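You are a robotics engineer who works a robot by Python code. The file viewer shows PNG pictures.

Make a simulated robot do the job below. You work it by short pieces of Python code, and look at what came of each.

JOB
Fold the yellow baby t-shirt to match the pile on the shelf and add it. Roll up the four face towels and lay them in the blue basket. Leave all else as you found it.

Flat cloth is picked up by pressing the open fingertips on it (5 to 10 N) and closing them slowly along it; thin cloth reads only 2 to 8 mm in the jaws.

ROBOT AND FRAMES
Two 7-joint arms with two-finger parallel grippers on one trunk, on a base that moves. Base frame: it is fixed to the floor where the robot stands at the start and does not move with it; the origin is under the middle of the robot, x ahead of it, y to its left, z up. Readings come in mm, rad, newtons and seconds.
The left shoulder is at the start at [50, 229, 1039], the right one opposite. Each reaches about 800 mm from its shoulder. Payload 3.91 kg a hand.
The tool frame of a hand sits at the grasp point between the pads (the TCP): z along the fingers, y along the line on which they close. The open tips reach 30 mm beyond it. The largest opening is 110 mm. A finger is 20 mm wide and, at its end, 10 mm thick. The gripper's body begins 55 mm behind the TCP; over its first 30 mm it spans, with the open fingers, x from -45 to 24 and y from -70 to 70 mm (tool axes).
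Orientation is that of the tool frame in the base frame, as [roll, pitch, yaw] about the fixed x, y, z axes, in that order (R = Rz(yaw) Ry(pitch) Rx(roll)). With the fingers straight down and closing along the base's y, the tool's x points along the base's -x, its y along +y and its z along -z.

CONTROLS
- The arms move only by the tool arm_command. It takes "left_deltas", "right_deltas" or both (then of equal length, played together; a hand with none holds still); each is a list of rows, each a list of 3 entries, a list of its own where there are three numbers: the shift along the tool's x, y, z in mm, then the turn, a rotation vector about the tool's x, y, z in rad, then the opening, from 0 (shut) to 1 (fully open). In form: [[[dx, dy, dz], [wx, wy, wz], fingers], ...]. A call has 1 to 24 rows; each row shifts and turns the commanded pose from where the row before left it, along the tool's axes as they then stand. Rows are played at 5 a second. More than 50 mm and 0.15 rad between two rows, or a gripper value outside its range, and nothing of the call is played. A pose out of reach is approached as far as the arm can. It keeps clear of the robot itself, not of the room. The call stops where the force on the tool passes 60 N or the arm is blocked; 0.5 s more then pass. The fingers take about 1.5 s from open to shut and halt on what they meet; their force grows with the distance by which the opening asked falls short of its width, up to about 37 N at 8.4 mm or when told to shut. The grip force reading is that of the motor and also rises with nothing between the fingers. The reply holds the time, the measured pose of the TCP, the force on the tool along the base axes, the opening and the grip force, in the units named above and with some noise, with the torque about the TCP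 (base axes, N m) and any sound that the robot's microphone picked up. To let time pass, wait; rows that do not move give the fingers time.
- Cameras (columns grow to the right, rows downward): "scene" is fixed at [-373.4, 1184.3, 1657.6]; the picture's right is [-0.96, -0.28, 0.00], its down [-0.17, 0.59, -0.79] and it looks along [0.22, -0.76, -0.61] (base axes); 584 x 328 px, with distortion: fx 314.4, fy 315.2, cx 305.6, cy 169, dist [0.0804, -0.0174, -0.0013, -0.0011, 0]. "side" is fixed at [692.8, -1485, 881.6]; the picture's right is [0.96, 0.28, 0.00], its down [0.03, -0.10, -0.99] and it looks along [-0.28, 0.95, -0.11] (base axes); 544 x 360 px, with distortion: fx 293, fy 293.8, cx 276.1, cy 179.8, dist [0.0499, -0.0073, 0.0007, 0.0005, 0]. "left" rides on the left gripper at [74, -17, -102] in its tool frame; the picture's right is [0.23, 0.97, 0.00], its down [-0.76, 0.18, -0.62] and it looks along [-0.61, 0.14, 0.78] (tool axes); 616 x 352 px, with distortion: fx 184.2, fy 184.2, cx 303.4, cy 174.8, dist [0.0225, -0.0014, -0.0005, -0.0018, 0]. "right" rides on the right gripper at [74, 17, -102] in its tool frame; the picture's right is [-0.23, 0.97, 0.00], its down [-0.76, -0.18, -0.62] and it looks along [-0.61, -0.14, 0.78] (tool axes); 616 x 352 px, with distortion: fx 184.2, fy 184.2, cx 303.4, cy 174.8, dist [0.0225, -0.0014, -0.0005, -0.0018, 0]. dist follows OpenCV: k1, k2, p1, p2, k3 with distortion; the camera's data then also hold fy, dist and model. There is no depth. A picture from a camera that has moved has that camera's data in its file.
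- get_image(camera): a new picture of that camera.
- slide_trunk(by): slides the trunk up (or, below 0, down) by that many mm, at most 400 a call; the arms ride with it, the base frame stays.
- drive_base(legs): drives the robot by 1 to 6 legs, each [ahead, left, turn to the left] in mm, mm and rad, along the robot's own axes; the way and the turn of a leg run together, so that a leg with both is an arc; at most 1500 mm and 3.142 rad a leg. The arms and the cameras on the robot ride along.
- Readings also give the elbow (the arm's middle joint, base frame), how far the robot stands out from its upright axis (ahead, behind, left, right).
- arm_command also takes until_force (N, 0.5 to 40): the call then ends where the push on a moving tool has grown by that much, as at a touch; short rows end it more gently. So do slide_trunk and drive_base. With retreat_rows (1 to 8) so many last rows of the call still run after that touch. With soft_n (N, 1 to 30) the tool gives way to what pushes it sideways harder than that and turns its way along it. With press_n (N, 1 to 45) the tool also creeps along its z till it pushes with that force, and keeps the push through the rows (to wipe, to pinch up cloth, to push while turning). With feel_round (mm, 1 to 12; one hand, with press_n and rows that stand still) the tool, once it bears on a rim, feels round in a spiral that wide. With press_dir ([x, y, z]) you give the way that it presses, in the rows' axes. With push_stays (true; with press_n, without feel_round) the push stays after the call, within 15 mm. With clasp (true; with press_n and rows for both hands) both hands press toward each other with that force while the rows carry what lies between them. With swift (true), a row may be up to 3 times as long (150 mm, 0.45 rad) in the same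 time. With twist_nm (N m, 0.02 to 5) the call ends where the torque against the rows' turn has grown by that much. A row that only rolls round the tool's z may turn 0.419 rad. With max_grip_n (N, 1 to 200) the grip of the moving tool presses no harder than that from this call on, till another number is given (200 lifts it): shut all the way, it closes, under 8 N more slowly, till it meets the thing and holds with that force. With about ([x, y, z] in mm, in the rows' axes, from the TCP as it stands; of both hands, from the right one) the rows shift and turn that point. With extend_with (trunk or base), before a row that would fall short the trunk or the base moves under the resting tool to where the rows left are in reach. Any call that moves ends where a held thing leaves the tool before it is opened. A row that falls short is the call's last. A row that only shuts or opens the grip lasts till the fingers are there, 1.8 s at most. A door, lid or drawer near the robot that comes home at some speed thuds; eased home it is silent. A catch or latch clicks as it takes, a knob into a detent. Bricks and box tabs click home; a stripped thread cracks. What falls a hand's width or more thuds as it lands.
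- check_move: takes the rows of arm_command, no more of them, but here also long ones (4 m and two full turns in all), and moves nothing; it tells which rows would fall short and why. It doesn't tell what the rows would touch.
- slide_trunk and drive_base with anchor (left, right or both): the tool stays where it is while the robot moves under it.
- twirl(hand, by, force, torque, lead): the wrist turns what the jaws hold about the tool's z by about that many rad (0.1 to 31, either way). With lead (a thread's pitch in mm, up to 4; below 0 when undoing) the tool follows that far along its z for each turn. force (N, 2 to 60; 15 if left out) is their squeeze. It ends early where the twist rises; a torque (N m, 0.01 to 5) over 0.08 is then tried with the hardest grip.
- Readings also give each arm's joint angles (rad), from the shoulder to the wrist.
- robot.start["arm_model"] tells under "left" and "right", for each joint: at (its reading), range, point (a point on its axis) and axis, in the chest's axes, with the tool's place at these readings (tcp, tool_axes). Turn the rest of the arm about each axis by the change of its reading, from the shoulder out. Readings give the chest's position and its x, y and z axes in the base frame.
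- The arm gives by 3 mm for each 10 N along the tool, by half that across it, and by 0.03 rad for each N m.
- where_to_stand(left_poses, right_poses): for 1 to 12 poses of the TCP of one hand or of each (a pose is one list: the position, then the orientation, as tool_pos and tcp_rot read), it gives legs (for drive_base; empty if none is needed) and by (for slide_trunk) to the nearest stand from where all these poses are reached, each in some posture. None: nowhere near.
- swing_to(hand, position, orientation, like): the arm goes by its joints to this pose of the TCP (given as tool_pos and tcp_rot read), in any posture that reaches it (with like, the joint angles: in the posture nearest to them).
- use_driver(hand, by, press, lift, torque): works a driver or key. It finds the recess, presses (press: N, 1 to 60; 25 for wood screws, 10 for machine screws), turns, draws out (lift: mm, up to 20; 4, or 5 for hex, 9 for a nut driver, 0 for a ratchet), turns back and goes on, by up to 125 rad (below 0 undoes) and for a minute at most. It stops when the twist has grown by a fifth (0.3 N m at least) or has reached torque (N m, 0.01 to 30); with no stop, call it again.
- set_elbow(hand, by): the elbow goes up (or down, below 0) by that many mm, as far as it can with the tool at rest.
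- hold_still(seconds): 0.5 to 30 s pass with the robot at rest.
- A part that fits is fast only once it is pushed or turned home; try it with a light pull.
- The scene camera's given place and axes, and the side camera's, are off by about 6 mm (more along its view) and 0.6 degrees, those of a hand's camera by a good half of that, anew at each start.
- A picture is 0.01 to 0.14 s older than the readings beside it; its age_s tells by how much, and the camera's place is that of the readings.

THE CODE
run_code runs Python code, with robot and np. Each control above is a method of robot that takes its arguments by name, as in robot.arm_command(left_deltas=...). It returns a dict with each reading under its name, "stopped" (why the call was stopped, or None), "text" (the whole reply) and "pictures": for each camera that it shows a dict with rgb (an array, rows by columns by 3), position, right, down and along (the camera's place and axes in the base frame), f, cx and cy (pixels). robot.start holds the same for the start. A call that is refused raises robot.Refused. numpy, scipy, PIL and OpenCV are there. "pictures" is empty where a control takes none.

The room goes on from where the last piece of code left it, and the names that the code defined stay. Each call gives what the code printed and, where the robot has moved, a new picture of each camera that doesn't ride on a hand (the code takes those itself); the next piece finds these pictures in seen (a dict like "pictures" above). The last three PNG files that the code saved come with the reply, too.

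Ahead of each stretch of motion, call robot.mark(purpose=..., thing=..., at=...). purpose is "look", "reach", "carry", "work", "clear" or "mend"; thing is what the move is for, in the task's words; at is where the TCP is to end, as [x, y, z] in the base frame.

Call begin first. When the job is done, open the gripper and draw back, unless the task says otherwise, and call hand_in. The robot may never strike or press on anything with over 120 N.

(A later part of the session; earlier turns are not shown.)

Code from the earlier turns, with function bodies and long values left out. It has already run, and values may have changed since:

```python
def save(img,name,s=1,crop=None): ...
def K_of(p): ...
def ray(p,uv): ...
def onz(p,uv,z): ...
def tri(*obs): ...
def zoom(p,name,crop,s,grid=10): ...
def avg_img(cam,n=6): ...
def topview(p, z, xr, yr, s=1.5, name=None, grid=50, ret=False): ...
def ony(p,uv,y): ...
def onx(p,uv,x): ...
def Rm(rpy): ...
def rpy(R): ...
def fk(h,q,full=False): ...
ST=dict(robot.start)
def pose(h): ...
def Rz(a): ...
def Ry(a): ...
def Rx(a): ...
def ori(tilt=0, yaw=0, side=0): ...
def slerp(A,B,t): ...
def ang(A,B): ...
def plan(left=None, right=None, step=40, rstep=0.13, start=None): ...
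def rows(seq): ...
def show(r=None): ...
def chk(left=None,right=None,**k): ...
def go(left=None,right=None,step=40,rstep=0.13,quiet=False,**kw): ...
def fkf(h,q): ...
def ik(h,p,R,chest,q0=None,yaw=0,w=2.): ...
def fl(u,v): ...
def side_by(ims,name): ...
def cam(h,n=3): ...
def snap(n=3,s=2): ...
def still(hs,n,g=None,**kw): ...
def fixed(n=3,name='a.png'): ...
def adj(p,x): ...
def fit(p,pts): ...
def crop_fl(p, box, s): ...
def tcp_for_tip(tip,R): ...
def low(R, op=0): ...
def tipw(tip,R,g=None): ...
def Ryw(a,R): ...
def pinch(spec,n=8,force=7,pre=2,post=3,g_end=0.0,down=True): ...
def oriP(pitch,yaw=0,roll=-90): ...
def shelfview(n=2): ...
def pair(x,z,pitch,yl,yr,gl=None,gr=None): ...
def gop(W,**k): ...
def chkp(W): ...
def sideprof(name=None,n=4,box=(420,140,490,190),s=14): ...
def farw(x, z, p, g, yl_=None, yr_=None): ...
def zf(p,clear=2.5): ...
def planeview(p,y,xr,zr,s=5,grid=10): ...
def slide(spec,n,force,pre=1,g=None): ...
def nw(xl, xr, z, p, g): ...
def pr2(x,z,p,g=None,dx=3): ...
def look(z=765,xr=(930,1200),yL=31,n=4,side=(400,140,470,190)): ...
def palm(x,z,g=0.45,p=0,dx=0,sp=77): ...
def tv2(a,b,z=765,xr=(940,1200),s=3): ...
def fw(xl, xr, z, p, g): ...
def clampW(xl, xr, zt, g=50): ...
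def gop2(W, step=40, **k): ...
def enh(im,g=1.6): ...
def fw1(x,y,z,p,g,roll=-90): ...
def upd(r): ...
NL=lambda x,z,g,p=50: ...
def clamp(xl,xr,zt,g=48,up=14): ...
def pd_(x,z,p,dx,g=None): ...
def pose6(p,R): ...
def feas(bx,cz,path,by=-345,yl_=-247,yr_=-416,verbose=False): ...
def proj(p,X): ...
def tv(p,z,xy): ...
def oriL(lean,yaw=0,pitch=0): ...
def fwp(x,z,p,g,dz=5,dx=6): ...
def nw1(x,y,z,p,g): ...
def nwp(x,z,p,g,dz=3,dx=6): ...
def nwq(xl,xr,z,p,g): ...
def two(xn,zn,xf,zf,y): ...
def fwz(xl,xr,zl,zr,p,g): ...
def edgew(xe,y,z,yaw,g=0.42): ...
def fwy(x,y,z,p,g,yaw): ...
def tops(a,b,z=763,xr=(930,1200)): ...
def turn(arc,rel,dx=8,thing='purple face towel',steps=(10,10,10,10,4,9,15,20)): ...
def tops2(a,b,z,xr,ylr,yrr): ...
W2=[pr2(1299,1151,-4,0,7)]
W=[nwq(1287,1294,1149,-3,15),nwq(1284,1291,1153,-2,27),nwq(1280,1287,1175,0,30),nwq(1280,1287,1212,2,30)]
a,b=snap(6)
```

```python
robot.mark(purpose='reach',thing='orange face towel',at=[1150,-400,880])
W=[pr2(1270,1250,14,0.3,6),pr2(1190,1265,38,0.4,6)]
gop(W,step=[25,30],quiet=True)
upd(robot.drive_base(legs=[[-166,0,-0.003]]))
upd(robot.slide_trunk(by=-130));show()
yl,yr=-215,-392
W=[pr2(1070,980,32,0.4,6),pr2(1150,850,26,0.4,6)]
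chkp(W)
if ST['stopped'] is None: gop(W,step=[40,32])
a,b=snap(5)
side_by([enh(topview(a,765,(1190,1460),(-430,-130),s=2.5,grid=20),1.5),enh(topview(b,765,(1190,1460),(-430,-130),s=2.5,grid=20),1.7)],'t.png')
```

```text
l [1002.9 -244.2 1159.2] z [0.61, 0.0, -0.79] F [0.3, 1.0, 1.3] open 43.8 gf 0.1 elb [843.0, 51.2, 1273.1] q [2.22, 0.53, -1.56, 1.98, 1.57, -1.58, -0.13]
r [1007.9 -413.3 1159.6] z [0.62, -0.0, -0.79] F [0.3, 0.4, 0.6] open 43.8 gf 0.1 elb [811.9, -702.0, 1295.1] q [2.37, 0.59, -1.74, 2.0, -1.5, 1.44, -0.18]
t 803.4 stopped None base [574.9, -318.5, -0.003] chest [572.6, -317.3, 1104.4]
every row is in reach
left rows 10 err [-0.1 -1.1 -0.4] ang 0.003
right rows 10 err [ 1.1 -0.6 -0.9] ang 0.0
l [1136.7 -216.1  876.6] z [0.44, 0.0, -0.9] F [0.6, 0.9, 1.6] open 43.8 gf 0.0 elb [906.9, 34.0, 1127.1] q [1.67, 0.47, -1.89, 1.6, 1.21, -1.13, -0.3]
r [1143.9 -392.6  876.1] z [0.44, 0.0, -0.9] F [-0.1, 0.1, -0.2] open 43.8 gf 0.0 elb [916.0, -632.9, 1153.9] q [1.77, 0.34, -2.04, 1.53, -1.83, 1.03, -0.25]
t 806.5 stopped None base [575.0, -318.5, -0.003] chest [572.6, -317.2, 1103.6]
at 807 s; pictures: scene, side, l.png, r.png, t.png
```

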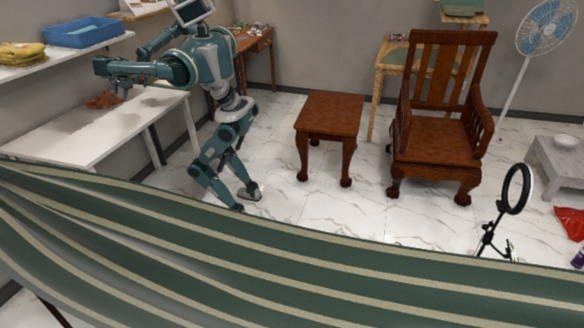

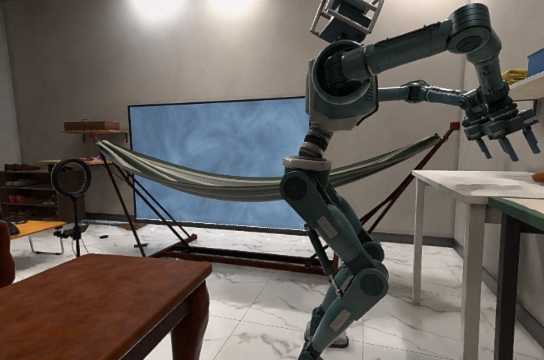

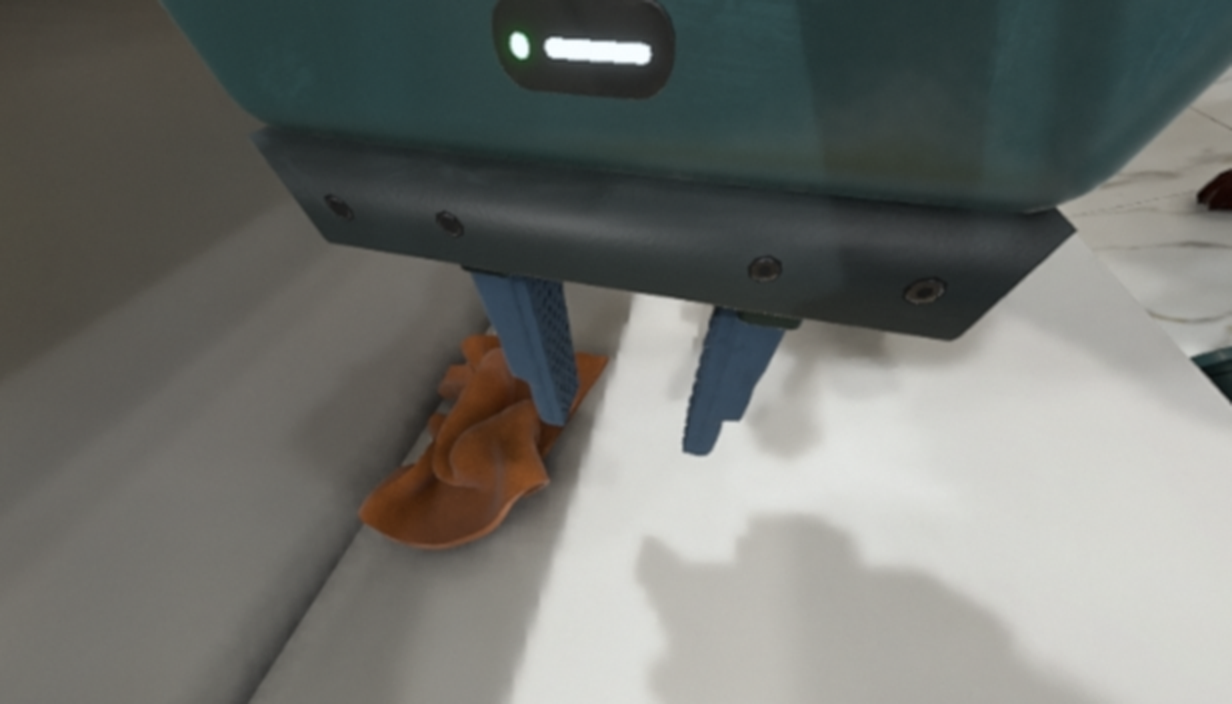

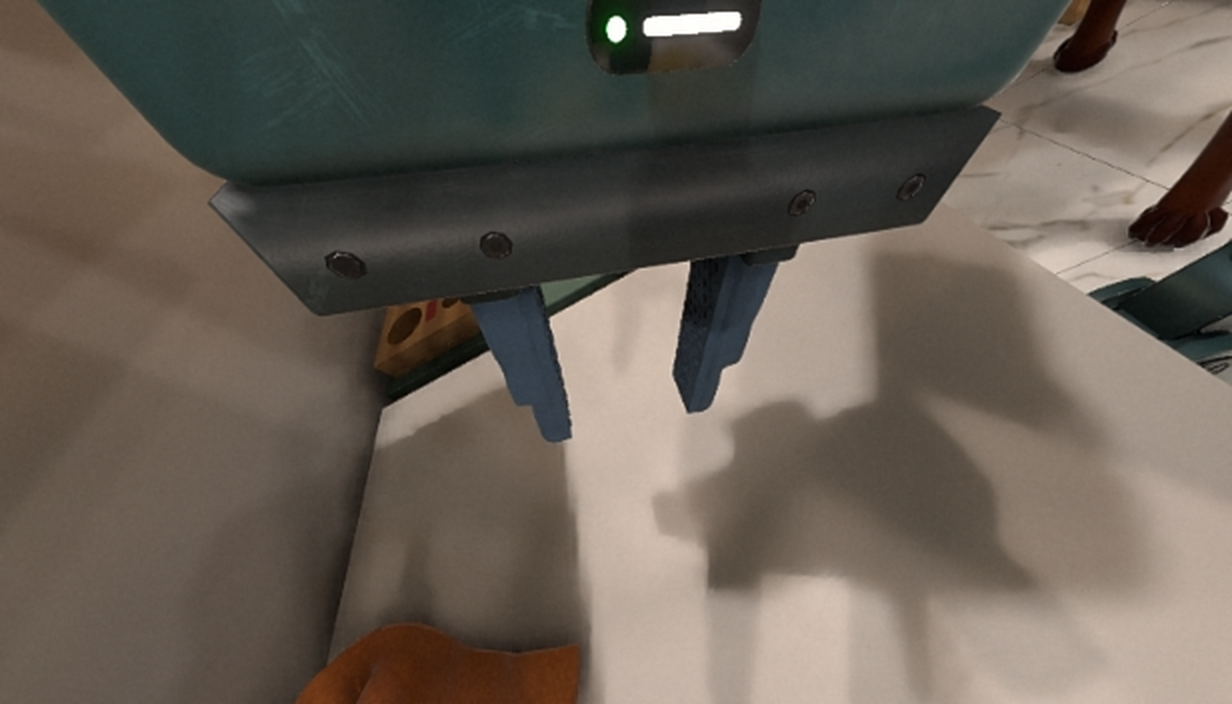

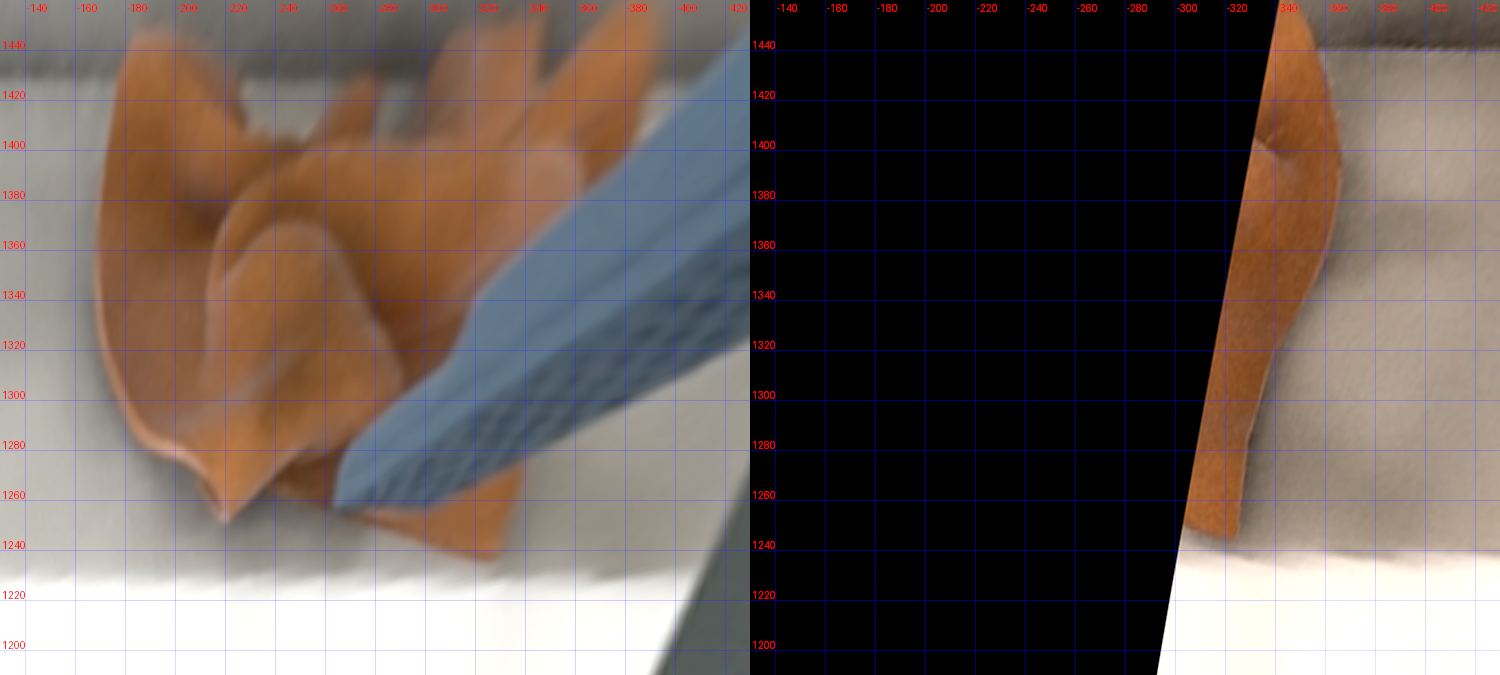

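```python
def cam_at(p,h,pos,R):
    p0,R0=pose(h);q=dict(p);M=R@R0.T
    q['position']=np.array(pos)+M@(np.array(p['position'])-p0)
    for k in ('right','down','along'): q[k]=M@np.array(p[k])
    return q
c2=cam_at(a,'left',(1185,-289.6,787.4),oriP(0,-2));c3=cam_at(a,'left',(1083,-281,788.7),oriP(-2.2,0));c5=cam_at(a,'left',(1163.1,-288.8,794.8),oriP(-8.7,-2))
print('B',tri((c2,fl(339,577)),(c3,fl(79,463)),(c5,fl(246,547)),(a,fl(549,481))))
print('B',tri((c2,fl(339,577)),(c3,fl(79,463))))
print('A',tri((c2,fl(523,315)),(c3,fl(352,268)),(a,fl(608,359))))
print('A right',onz(b,fl(579,645),758),onz(b,fl(577,702),758),onz(b,fl(520,653),758))
print('loop',tri((c2,fl(347,361)),(c3,fl(141,289)),(c5,fl(266,330))))
print('loop low',tri((c2,fl(331,500)),(c3,fl(82,417)),(c5,fl(240,477))))
a,b=snap(10)
enh(crop_fl(a,(340,310,640,570),7),1.6).save('t.png')
```

```text
B (array([1256.6, -219.9,  761.9]), [1.2, 1.7, 1.4, 2.5])
B (array([1260.2, -219. ,  758.1]), [0.2, 0.2])
A (array([1245.2, -334.8,  756.5]), [1.5, 1.2, 1.7])
A right [1248.8 -324.5  758. ] [1253.8 -303.1  758. ] [1287.3 -329.3  758. ]
loop (array([1295.5, -283.2,  773.5]), [0.9, 0.7, 0.4])
loop low (array([1276.7, -236. ,  759.1]), [2.4, 3.6, 1.2])
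at 807 s; pictures: l.png, r.png, t.png
```

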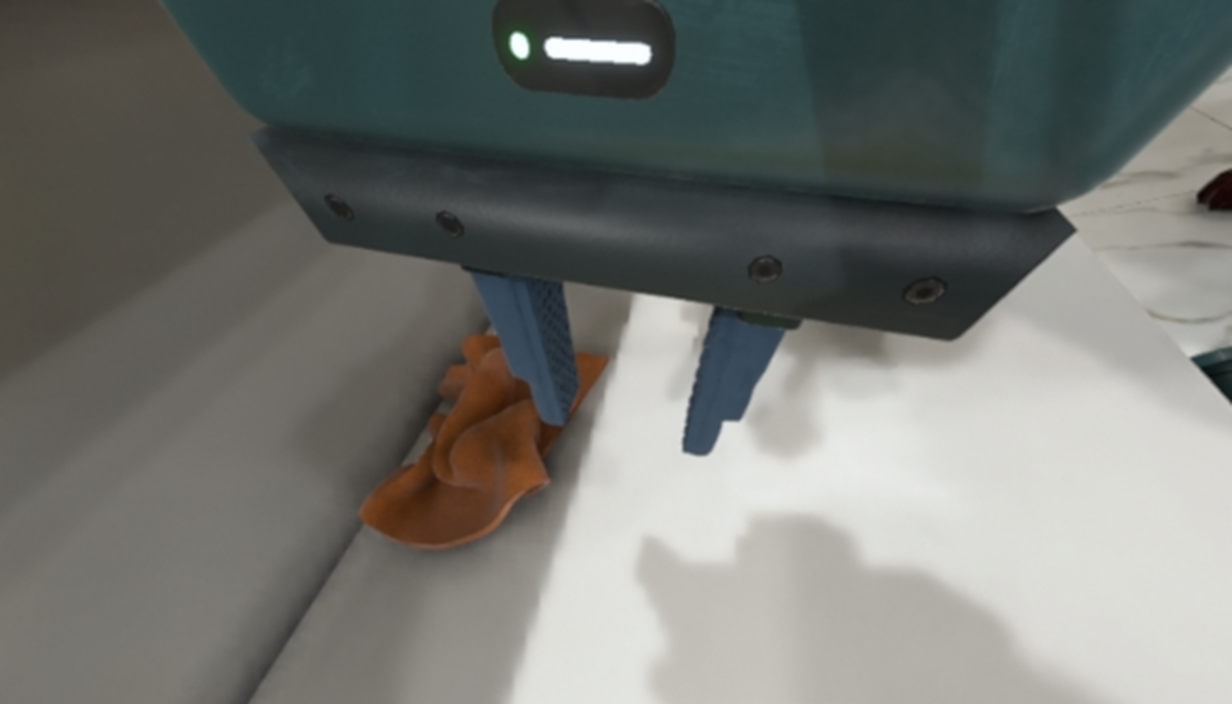

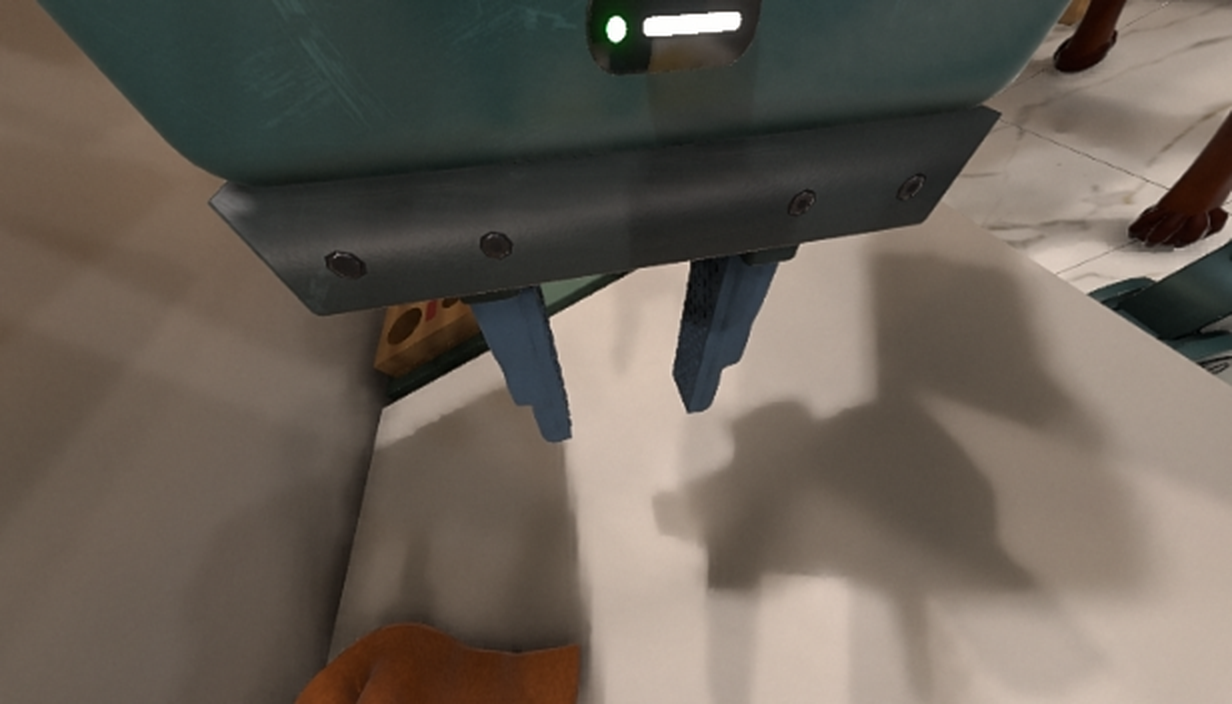

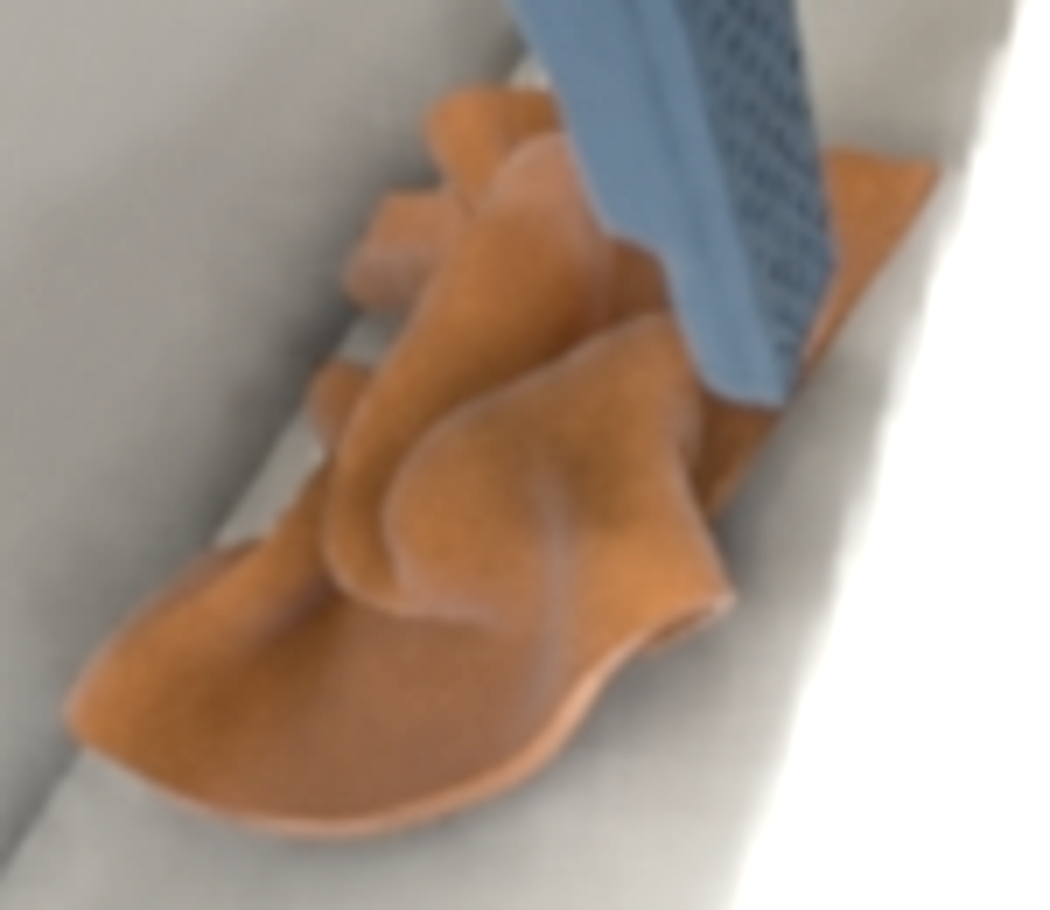

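```python
def no1(x,y,z,p,g,yaw=0):
    # outer tip edge of the near finger at (x,y,z)
    R=oriP(p,yaw);c=Rz(yaw)@np.array([np.cos(np.radians(p)),0,np.sin(np.radians(p))])
    return tipw(np.array([x,y,z])+(10+g/2)*c,R,g/110)
robot.mark(purpose='reach',thing='orange face towel',at=[1270,-220,800])
W=[no1(1235,-219,800,36,36),no1(1267,-220,776,38,36)]
chk(left=W+[no1(1267,-220,755,38,36)])
go(left=W,step=[28,18])
a,b=snap(5)
enh(crop_fl(a,(420,300,820,640),5),1.5).save('t.png')
print(proj(a,(1257,-220,762)))
```

```text
every row is in reach
left rows 7 err [1.2 0.  0.4] ang 0.002
l [1271.8 -220.   817.3] z [0.62, 0.0, -0.79] F [0.2, 0.8, 1.4] open 35.9 gf 0.1 elb [928.2, -48.2, 1063.8] q [1.46, 0.19, -1.89, 0.91, 1.09, -0.8, -0.52]
r [1143.8 -392.5  876.1] z [0.44, -0.0, -0.9] F [-0.1, 0.0, 0.2] open 43.8 gf 0.1 elb [916.9, -633.0, 1155.0] q [1.77, 0.34, -2.04, 1.53, -1.83, 1.02, -0.25]
t 808.3 stopped None base [575.0, -318.6, -0.003] chest [572.5, -317.3, 1105.3]
(np.float64(245.904777149158), np.float64(128.92050724807592))
at 808 s; pictures: scene, side, l.png, r.png, t.png
```

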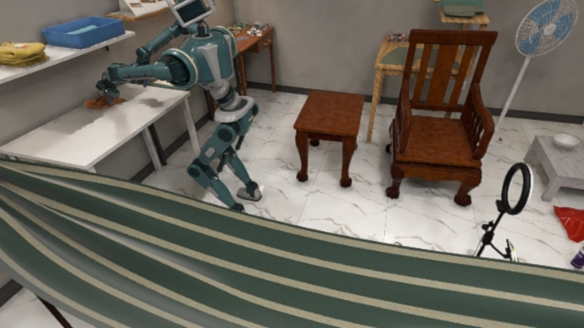

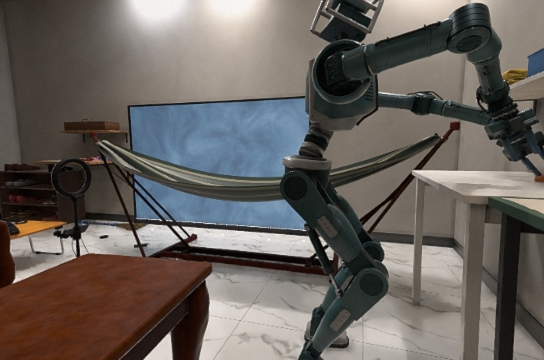

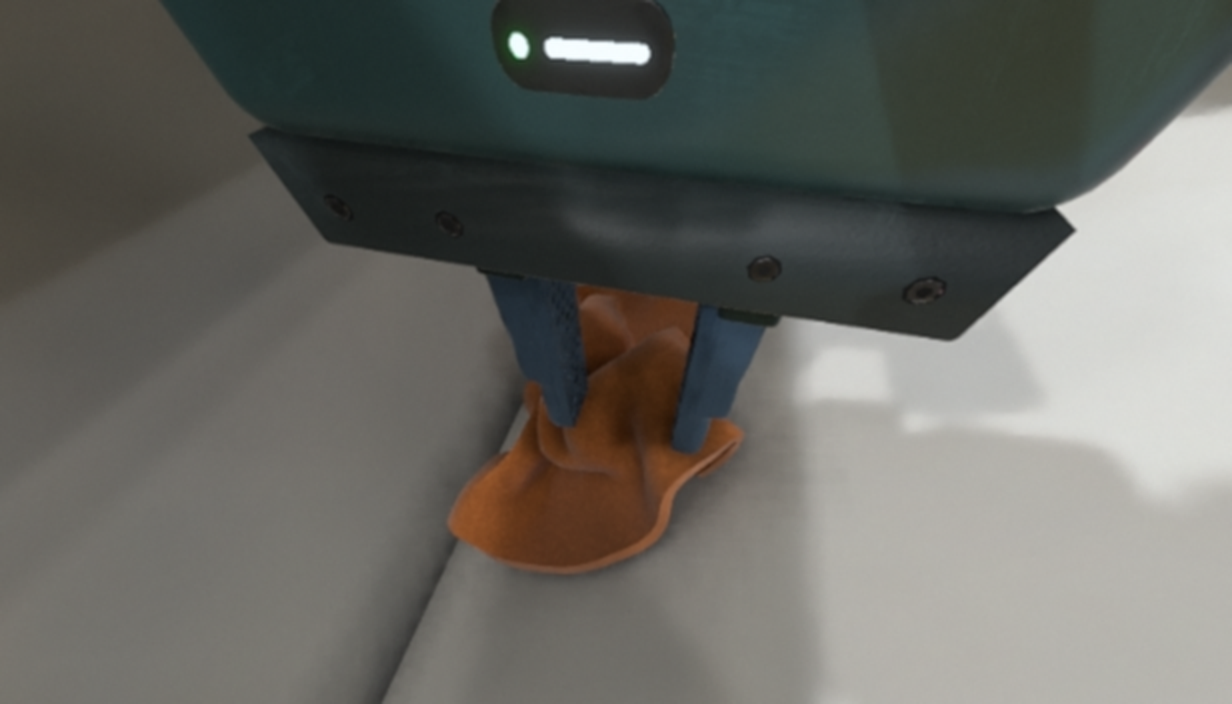

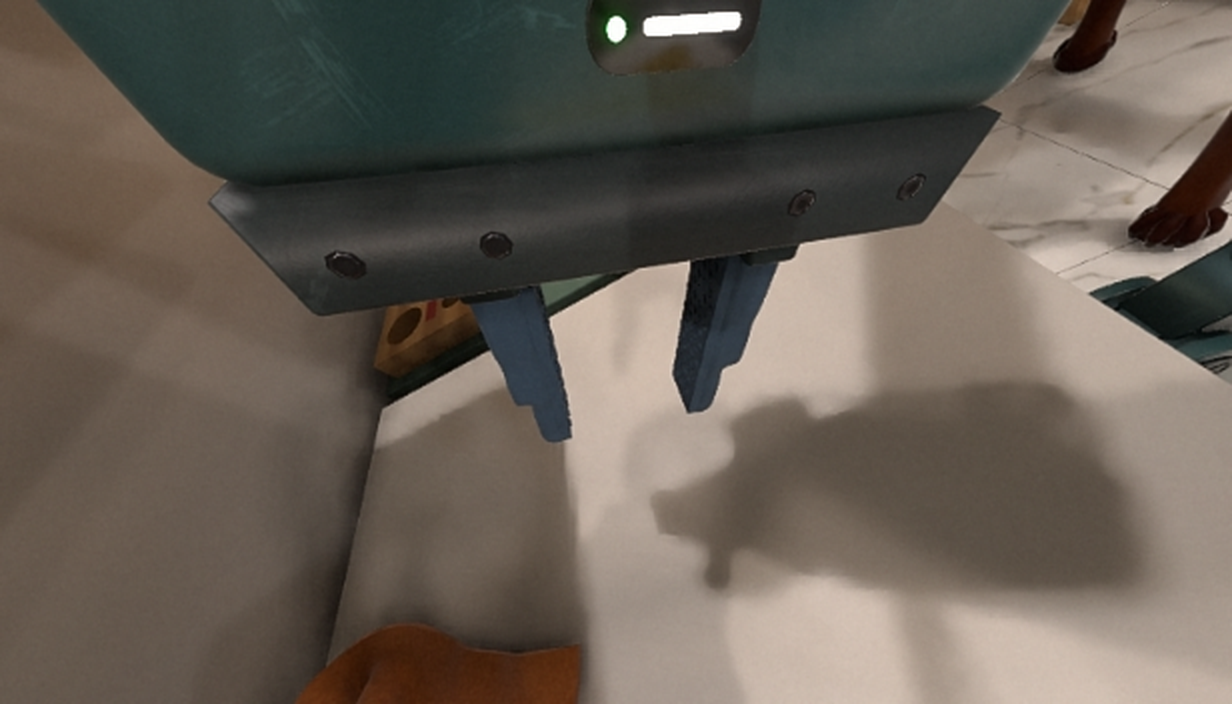

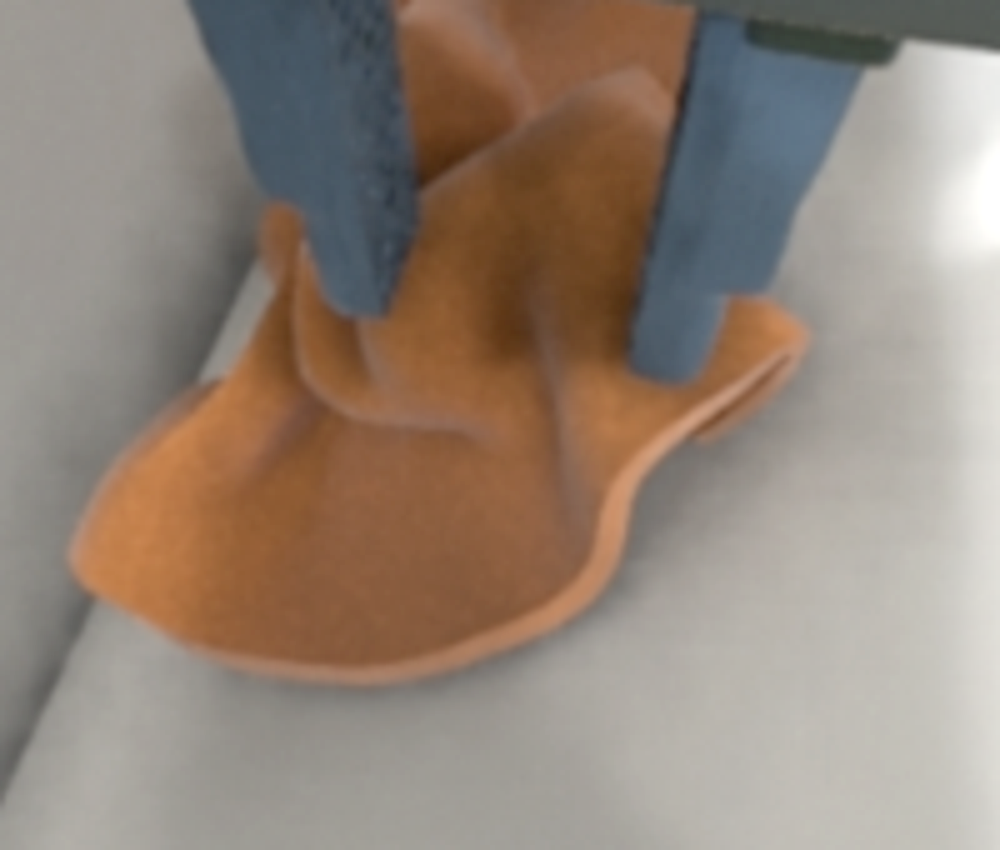

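```python
go(left=[no1(1265,-222,754,38,36)],step=4,until_force=3.5)
P,R=pose('left');c=np.array([np.cos(np.radians(38)),0,np.sin(np.radians(38))]);print('outer edge',P+30*R[:,2]-28*c)
a,b=snap(3)
enh(crop_fl(a,(420,300,820,640),5),1.5).save('t.png')
```

```text
NOTE: stopped in row 6 (left hand): the force on the tool changed by as much as was asked; the commanded pose now lies on the row's line, as far along as the tool got
STOP stopped in row 6 (left hand): the force on the tool changed by as much as was asked; the commanded pose now lies on the row's line, as far along as the tool got
left rows 6 err [-0.1  0.7  6.1] ang 0.002
l [1268.5 -221.3  801. ] z [0.62, 0.0, -0.79] F [1.1, 1.2, 3.3] open 35.6 gf 0.0 elb [926.8, -51.1, 1054.1] q [1.42, 0.18, -1.89, 0.9, 1.06, -0.78, -0.5]
r [1143.5 -392.6  876.1] z [0.44, -0.0, -0.9] F [-0.4, 0.1, 0.0] open 43.8 gf 0.1 elb [916.9, -633.0, 1155.0] q [1.77, 0.34, -2.04, 1.53, -1.83, 1.02, -0.25]
t 810.2 stopped stopped in row 6 (left hand): the force on the tool changed by as much as was asked; the commanded pose now lies on the row's line, as far along as the tool got base [574.9, -318.6, -0.003] chest [572.2, -317.4, 1105.3]
outer edge [1264.9 -221.2  760.1]
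at 810 s; pictures: scene, side, l.png, r.png, t.png
```

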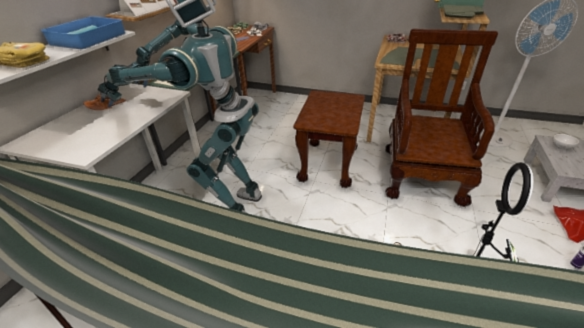

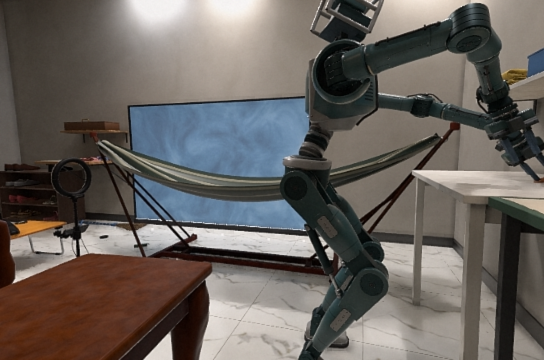

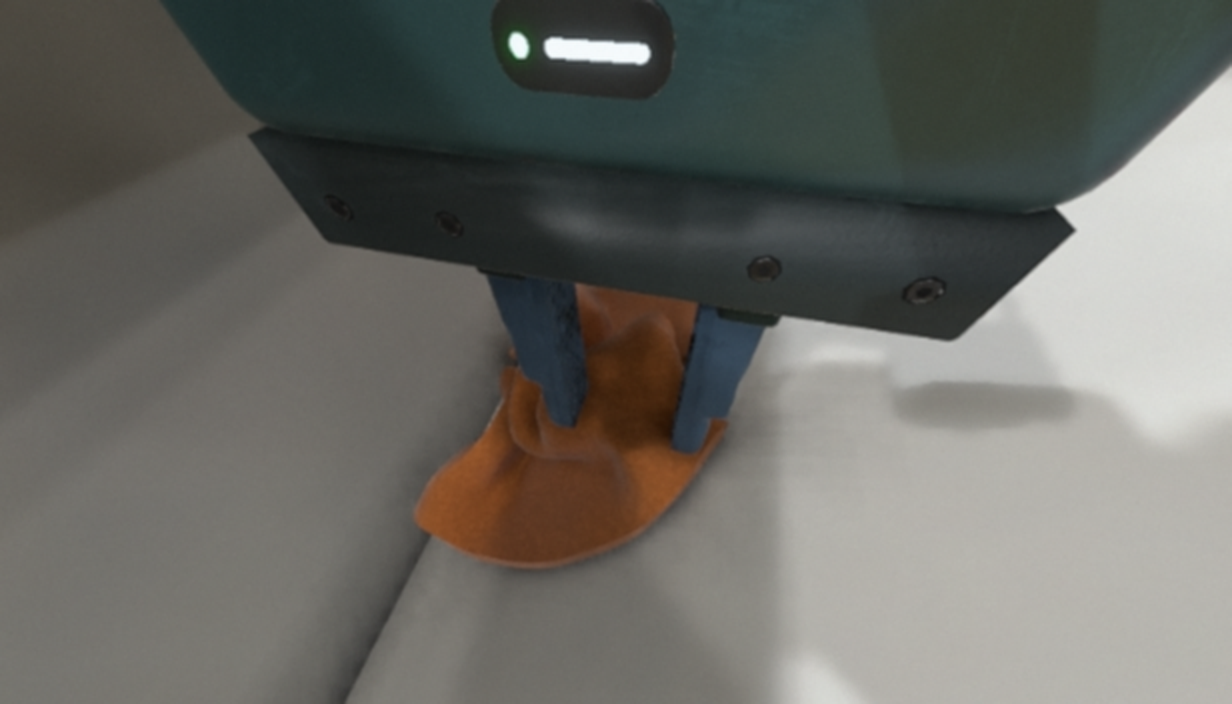

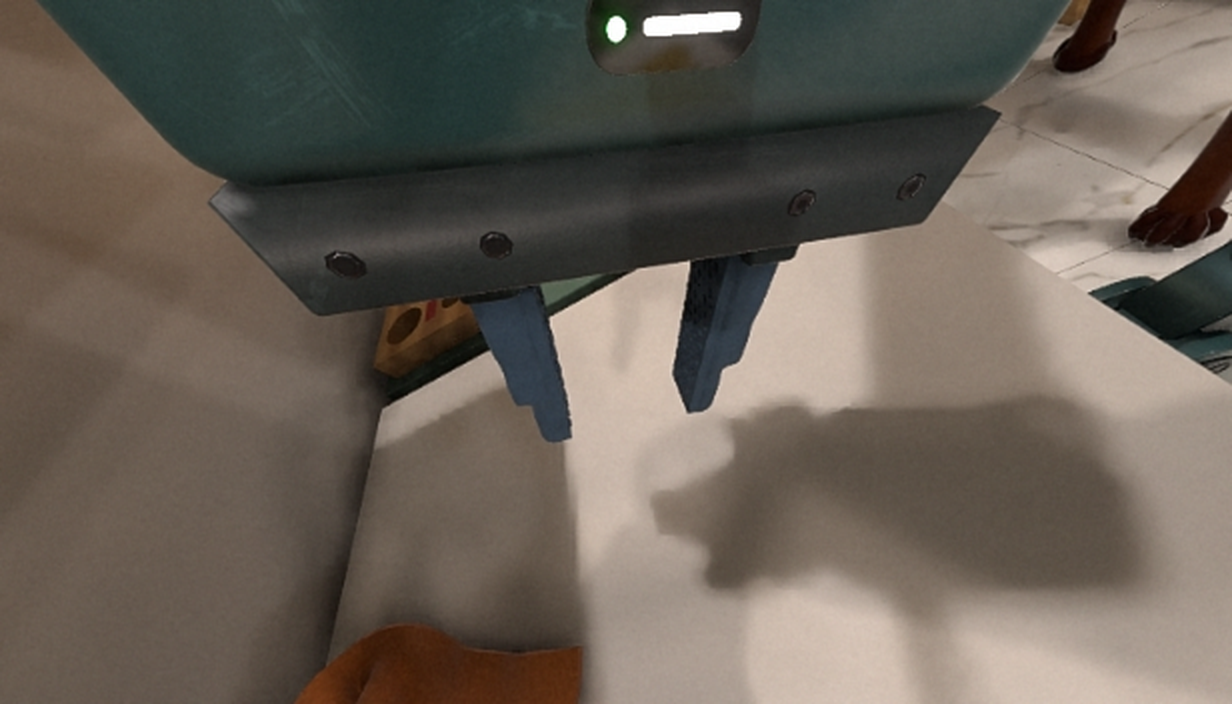

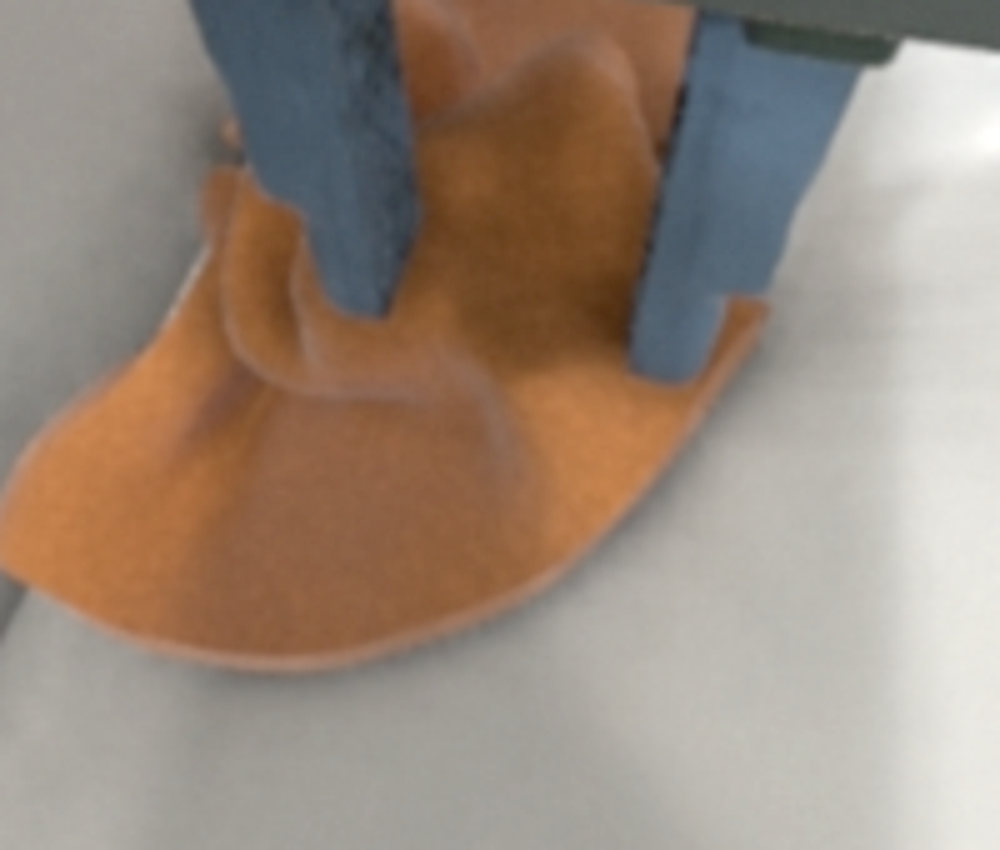

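```python
robot.mark(purpose='work',thing='orange face towel',at=[1205,-150,800])
W=[no1(1263,-219,758.8,38,36),no1(1200,-150,758.3,32,36)]
chk(left=W)
go(left=W,step=[3,9])
a,b=snap(4)
```

```text
every row is in reach
left rows 13 err [ 0.1 -0.1  1. ] ang 0.014
l [1207.9 -150.1  799.6] z [0.53, -0.01, -0.85] F [1.1, -0.9, 5.5] open 35.4 gf 0.0 elb [902.1, 42.0, 1071.2] q [1.47, 0.49, -1.9, 1.3, 1.05, -0.85, -0.46]
r [1143.6 -392.7  876.2] z [0.44, -0.0, -0.9] F [-0.1, -0.1, -0.1] open 43.8 gf 0.1 elb [916.9, -633.0, 1155.0] q [1.77, 0.34, -2.04, 1.53, -1.83, 1.02, -0.25]
t 813.2 stopped None base [574.9, -318.5, -0.003] chest [572.1, -317.4, 1105.3]
at 813 s; pictures: scene, side, l.png, r.png
```

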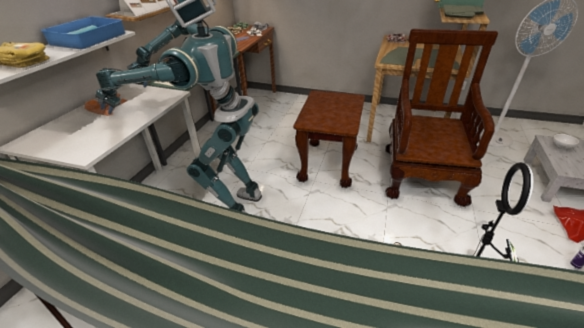

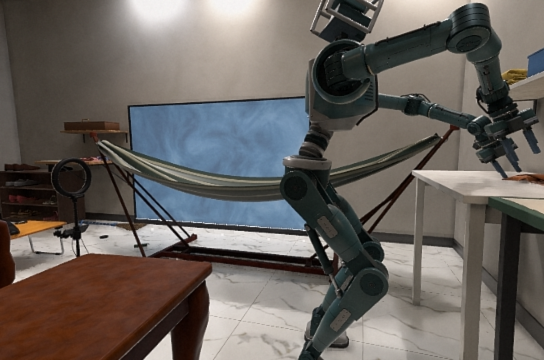

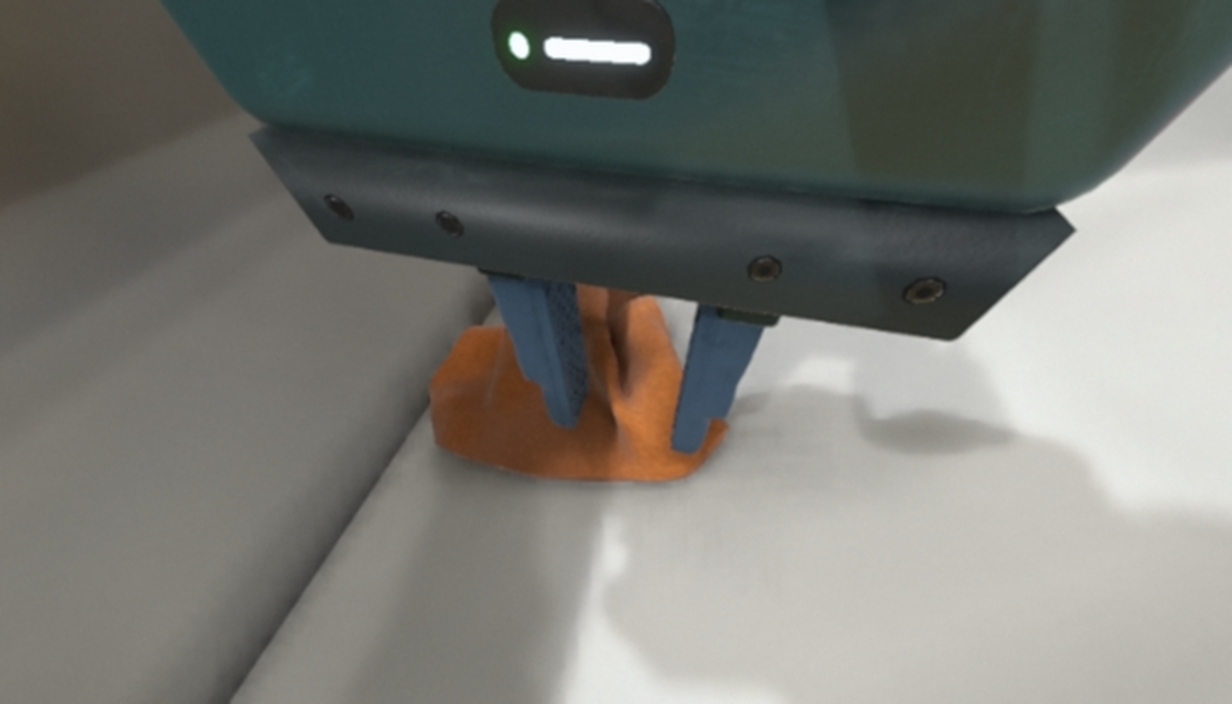

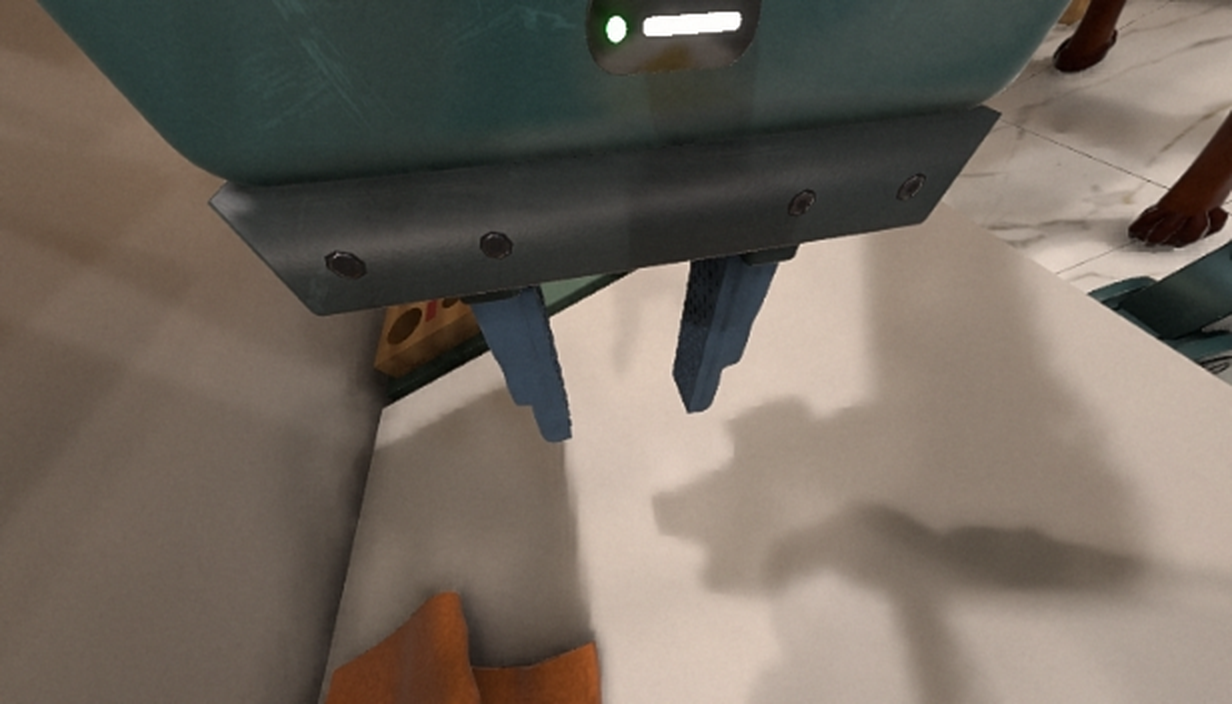

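```python
print('A',onz(b,fl(594,644),758),onz(b,fl(601,702),758),onz(b,fl(520,668),758),onz(b,fl(472,668),758))
S,D=fixed()
side_by([enh(topview(a,762,(1160,1460),(-430,-100),s=2.3,grid=20),1.5),enh(topview(b,762,(1160,1460),(-430,-230),s=2.3,grid=20),1.7)],'t.png')
```

```text
A [1239.6 -323.1  758. ] [1240.2 -300.7  758. ] [1287.6 -323.   758. ] [1321.6 -330.   758. ]
at 813 s; pictures: a.png, t.png
```

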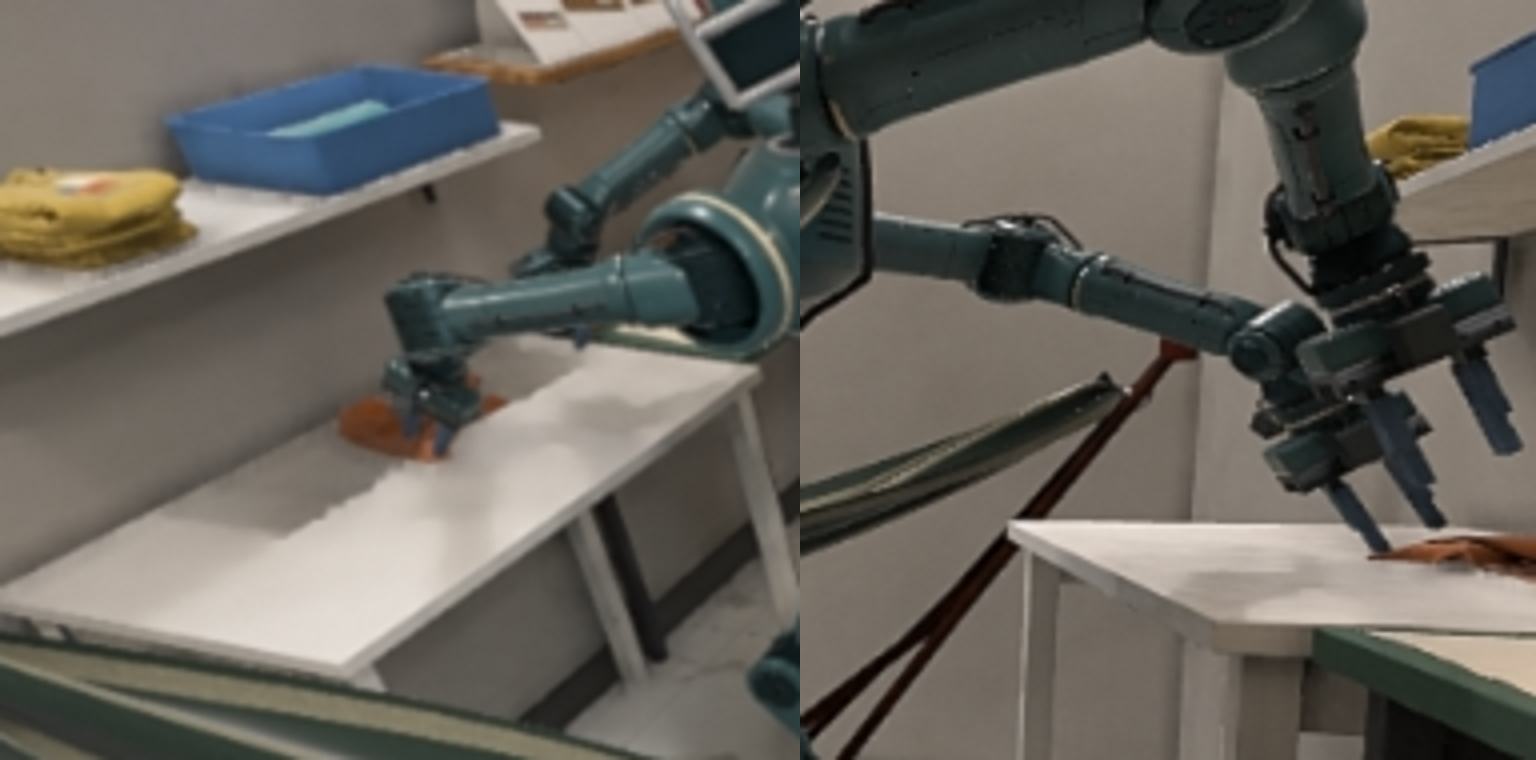

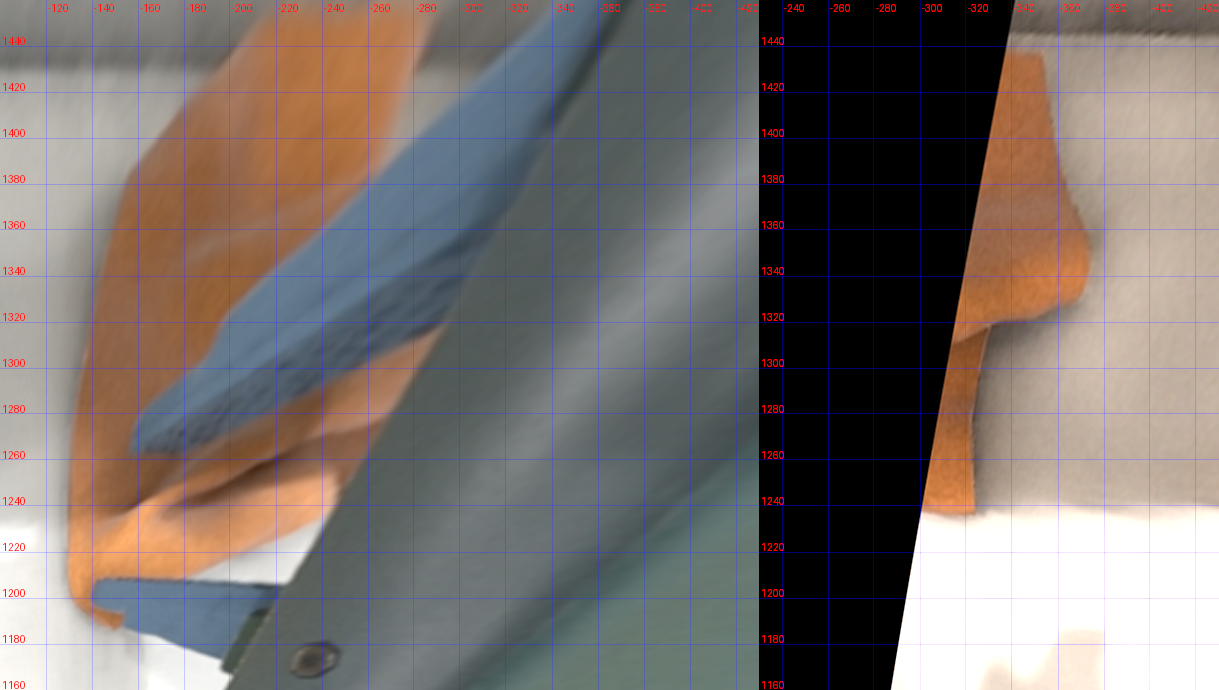

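```python
robot.mark(purpose='reach',thing='orange face towel',at=[1250,-309,800])
WL=[no1(1192,-140,759.3,31,36),no1(1190,-138,759.3,31,36)]
WR=[no1(1222,-318,800,34,36),no1(1244,-309,768,35,36)]
chk(left=WL,right=WR)
go(left=WL,right=WR,step=[28,16],quiet=True)
go(right=[no1(1244,-309,753,35,36)],step=4,until_force=3.5)
def outer(h,g=36):
    P,R=pose(h);c=R[:,1]*np.sign(R[0,1]);return P+30*R[:,2]-(10+g/2)*c
print(outer('left'),outer('right'))
a,b=snap(4)
```

```text
every row is in reach
NOTE: stopped in row 4 (right hand): the force on the tool changed by as much as was asked; the commanded pose now lies on the row's line, as far along as the tool got
STOP stopped in row 4 (right hand): the force on the tool changed by as much as was asked; the commanded pose now lies on the row's line, as far along as the tool got
right rows 4 err [0.1 0.  5.6] ang 0.003
l [1198.9 -138.4  799.8] z [0.51, 0.0, -0.86] F [-0.8, 0.6, 3.8] open 35.6 gf 0.0 elb [898.9, 51.1, 1078.1] q [1.49, 0.52, -1.92, 1.34, 1.07, -0.86, -0.45]
r [1249.8 -309.   799.2] z [0.57, -0.0, -0.82] F [0.4, 0.3, 1.4] open 36.3 gf 0.0 elb [923.9, -489.2, 1057.1] q [1.44, -0.12, -2.02, 0.66, -1.87, 0.82, -0.49]
t 816.8 stopped stopped in row 4 (right hand): the force on the tool changed by as much as was asked; the commanded pose now lies on the row's line, as far along as the tool got base [574.9, -318.5, -0.003] chest [572.1, -317.2, 1106.3]
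[1190.3 -138.5  759.7] [1244.1 -309.1  758.6]
at 817 s; pictures: scene, side, l.png, r.png
```

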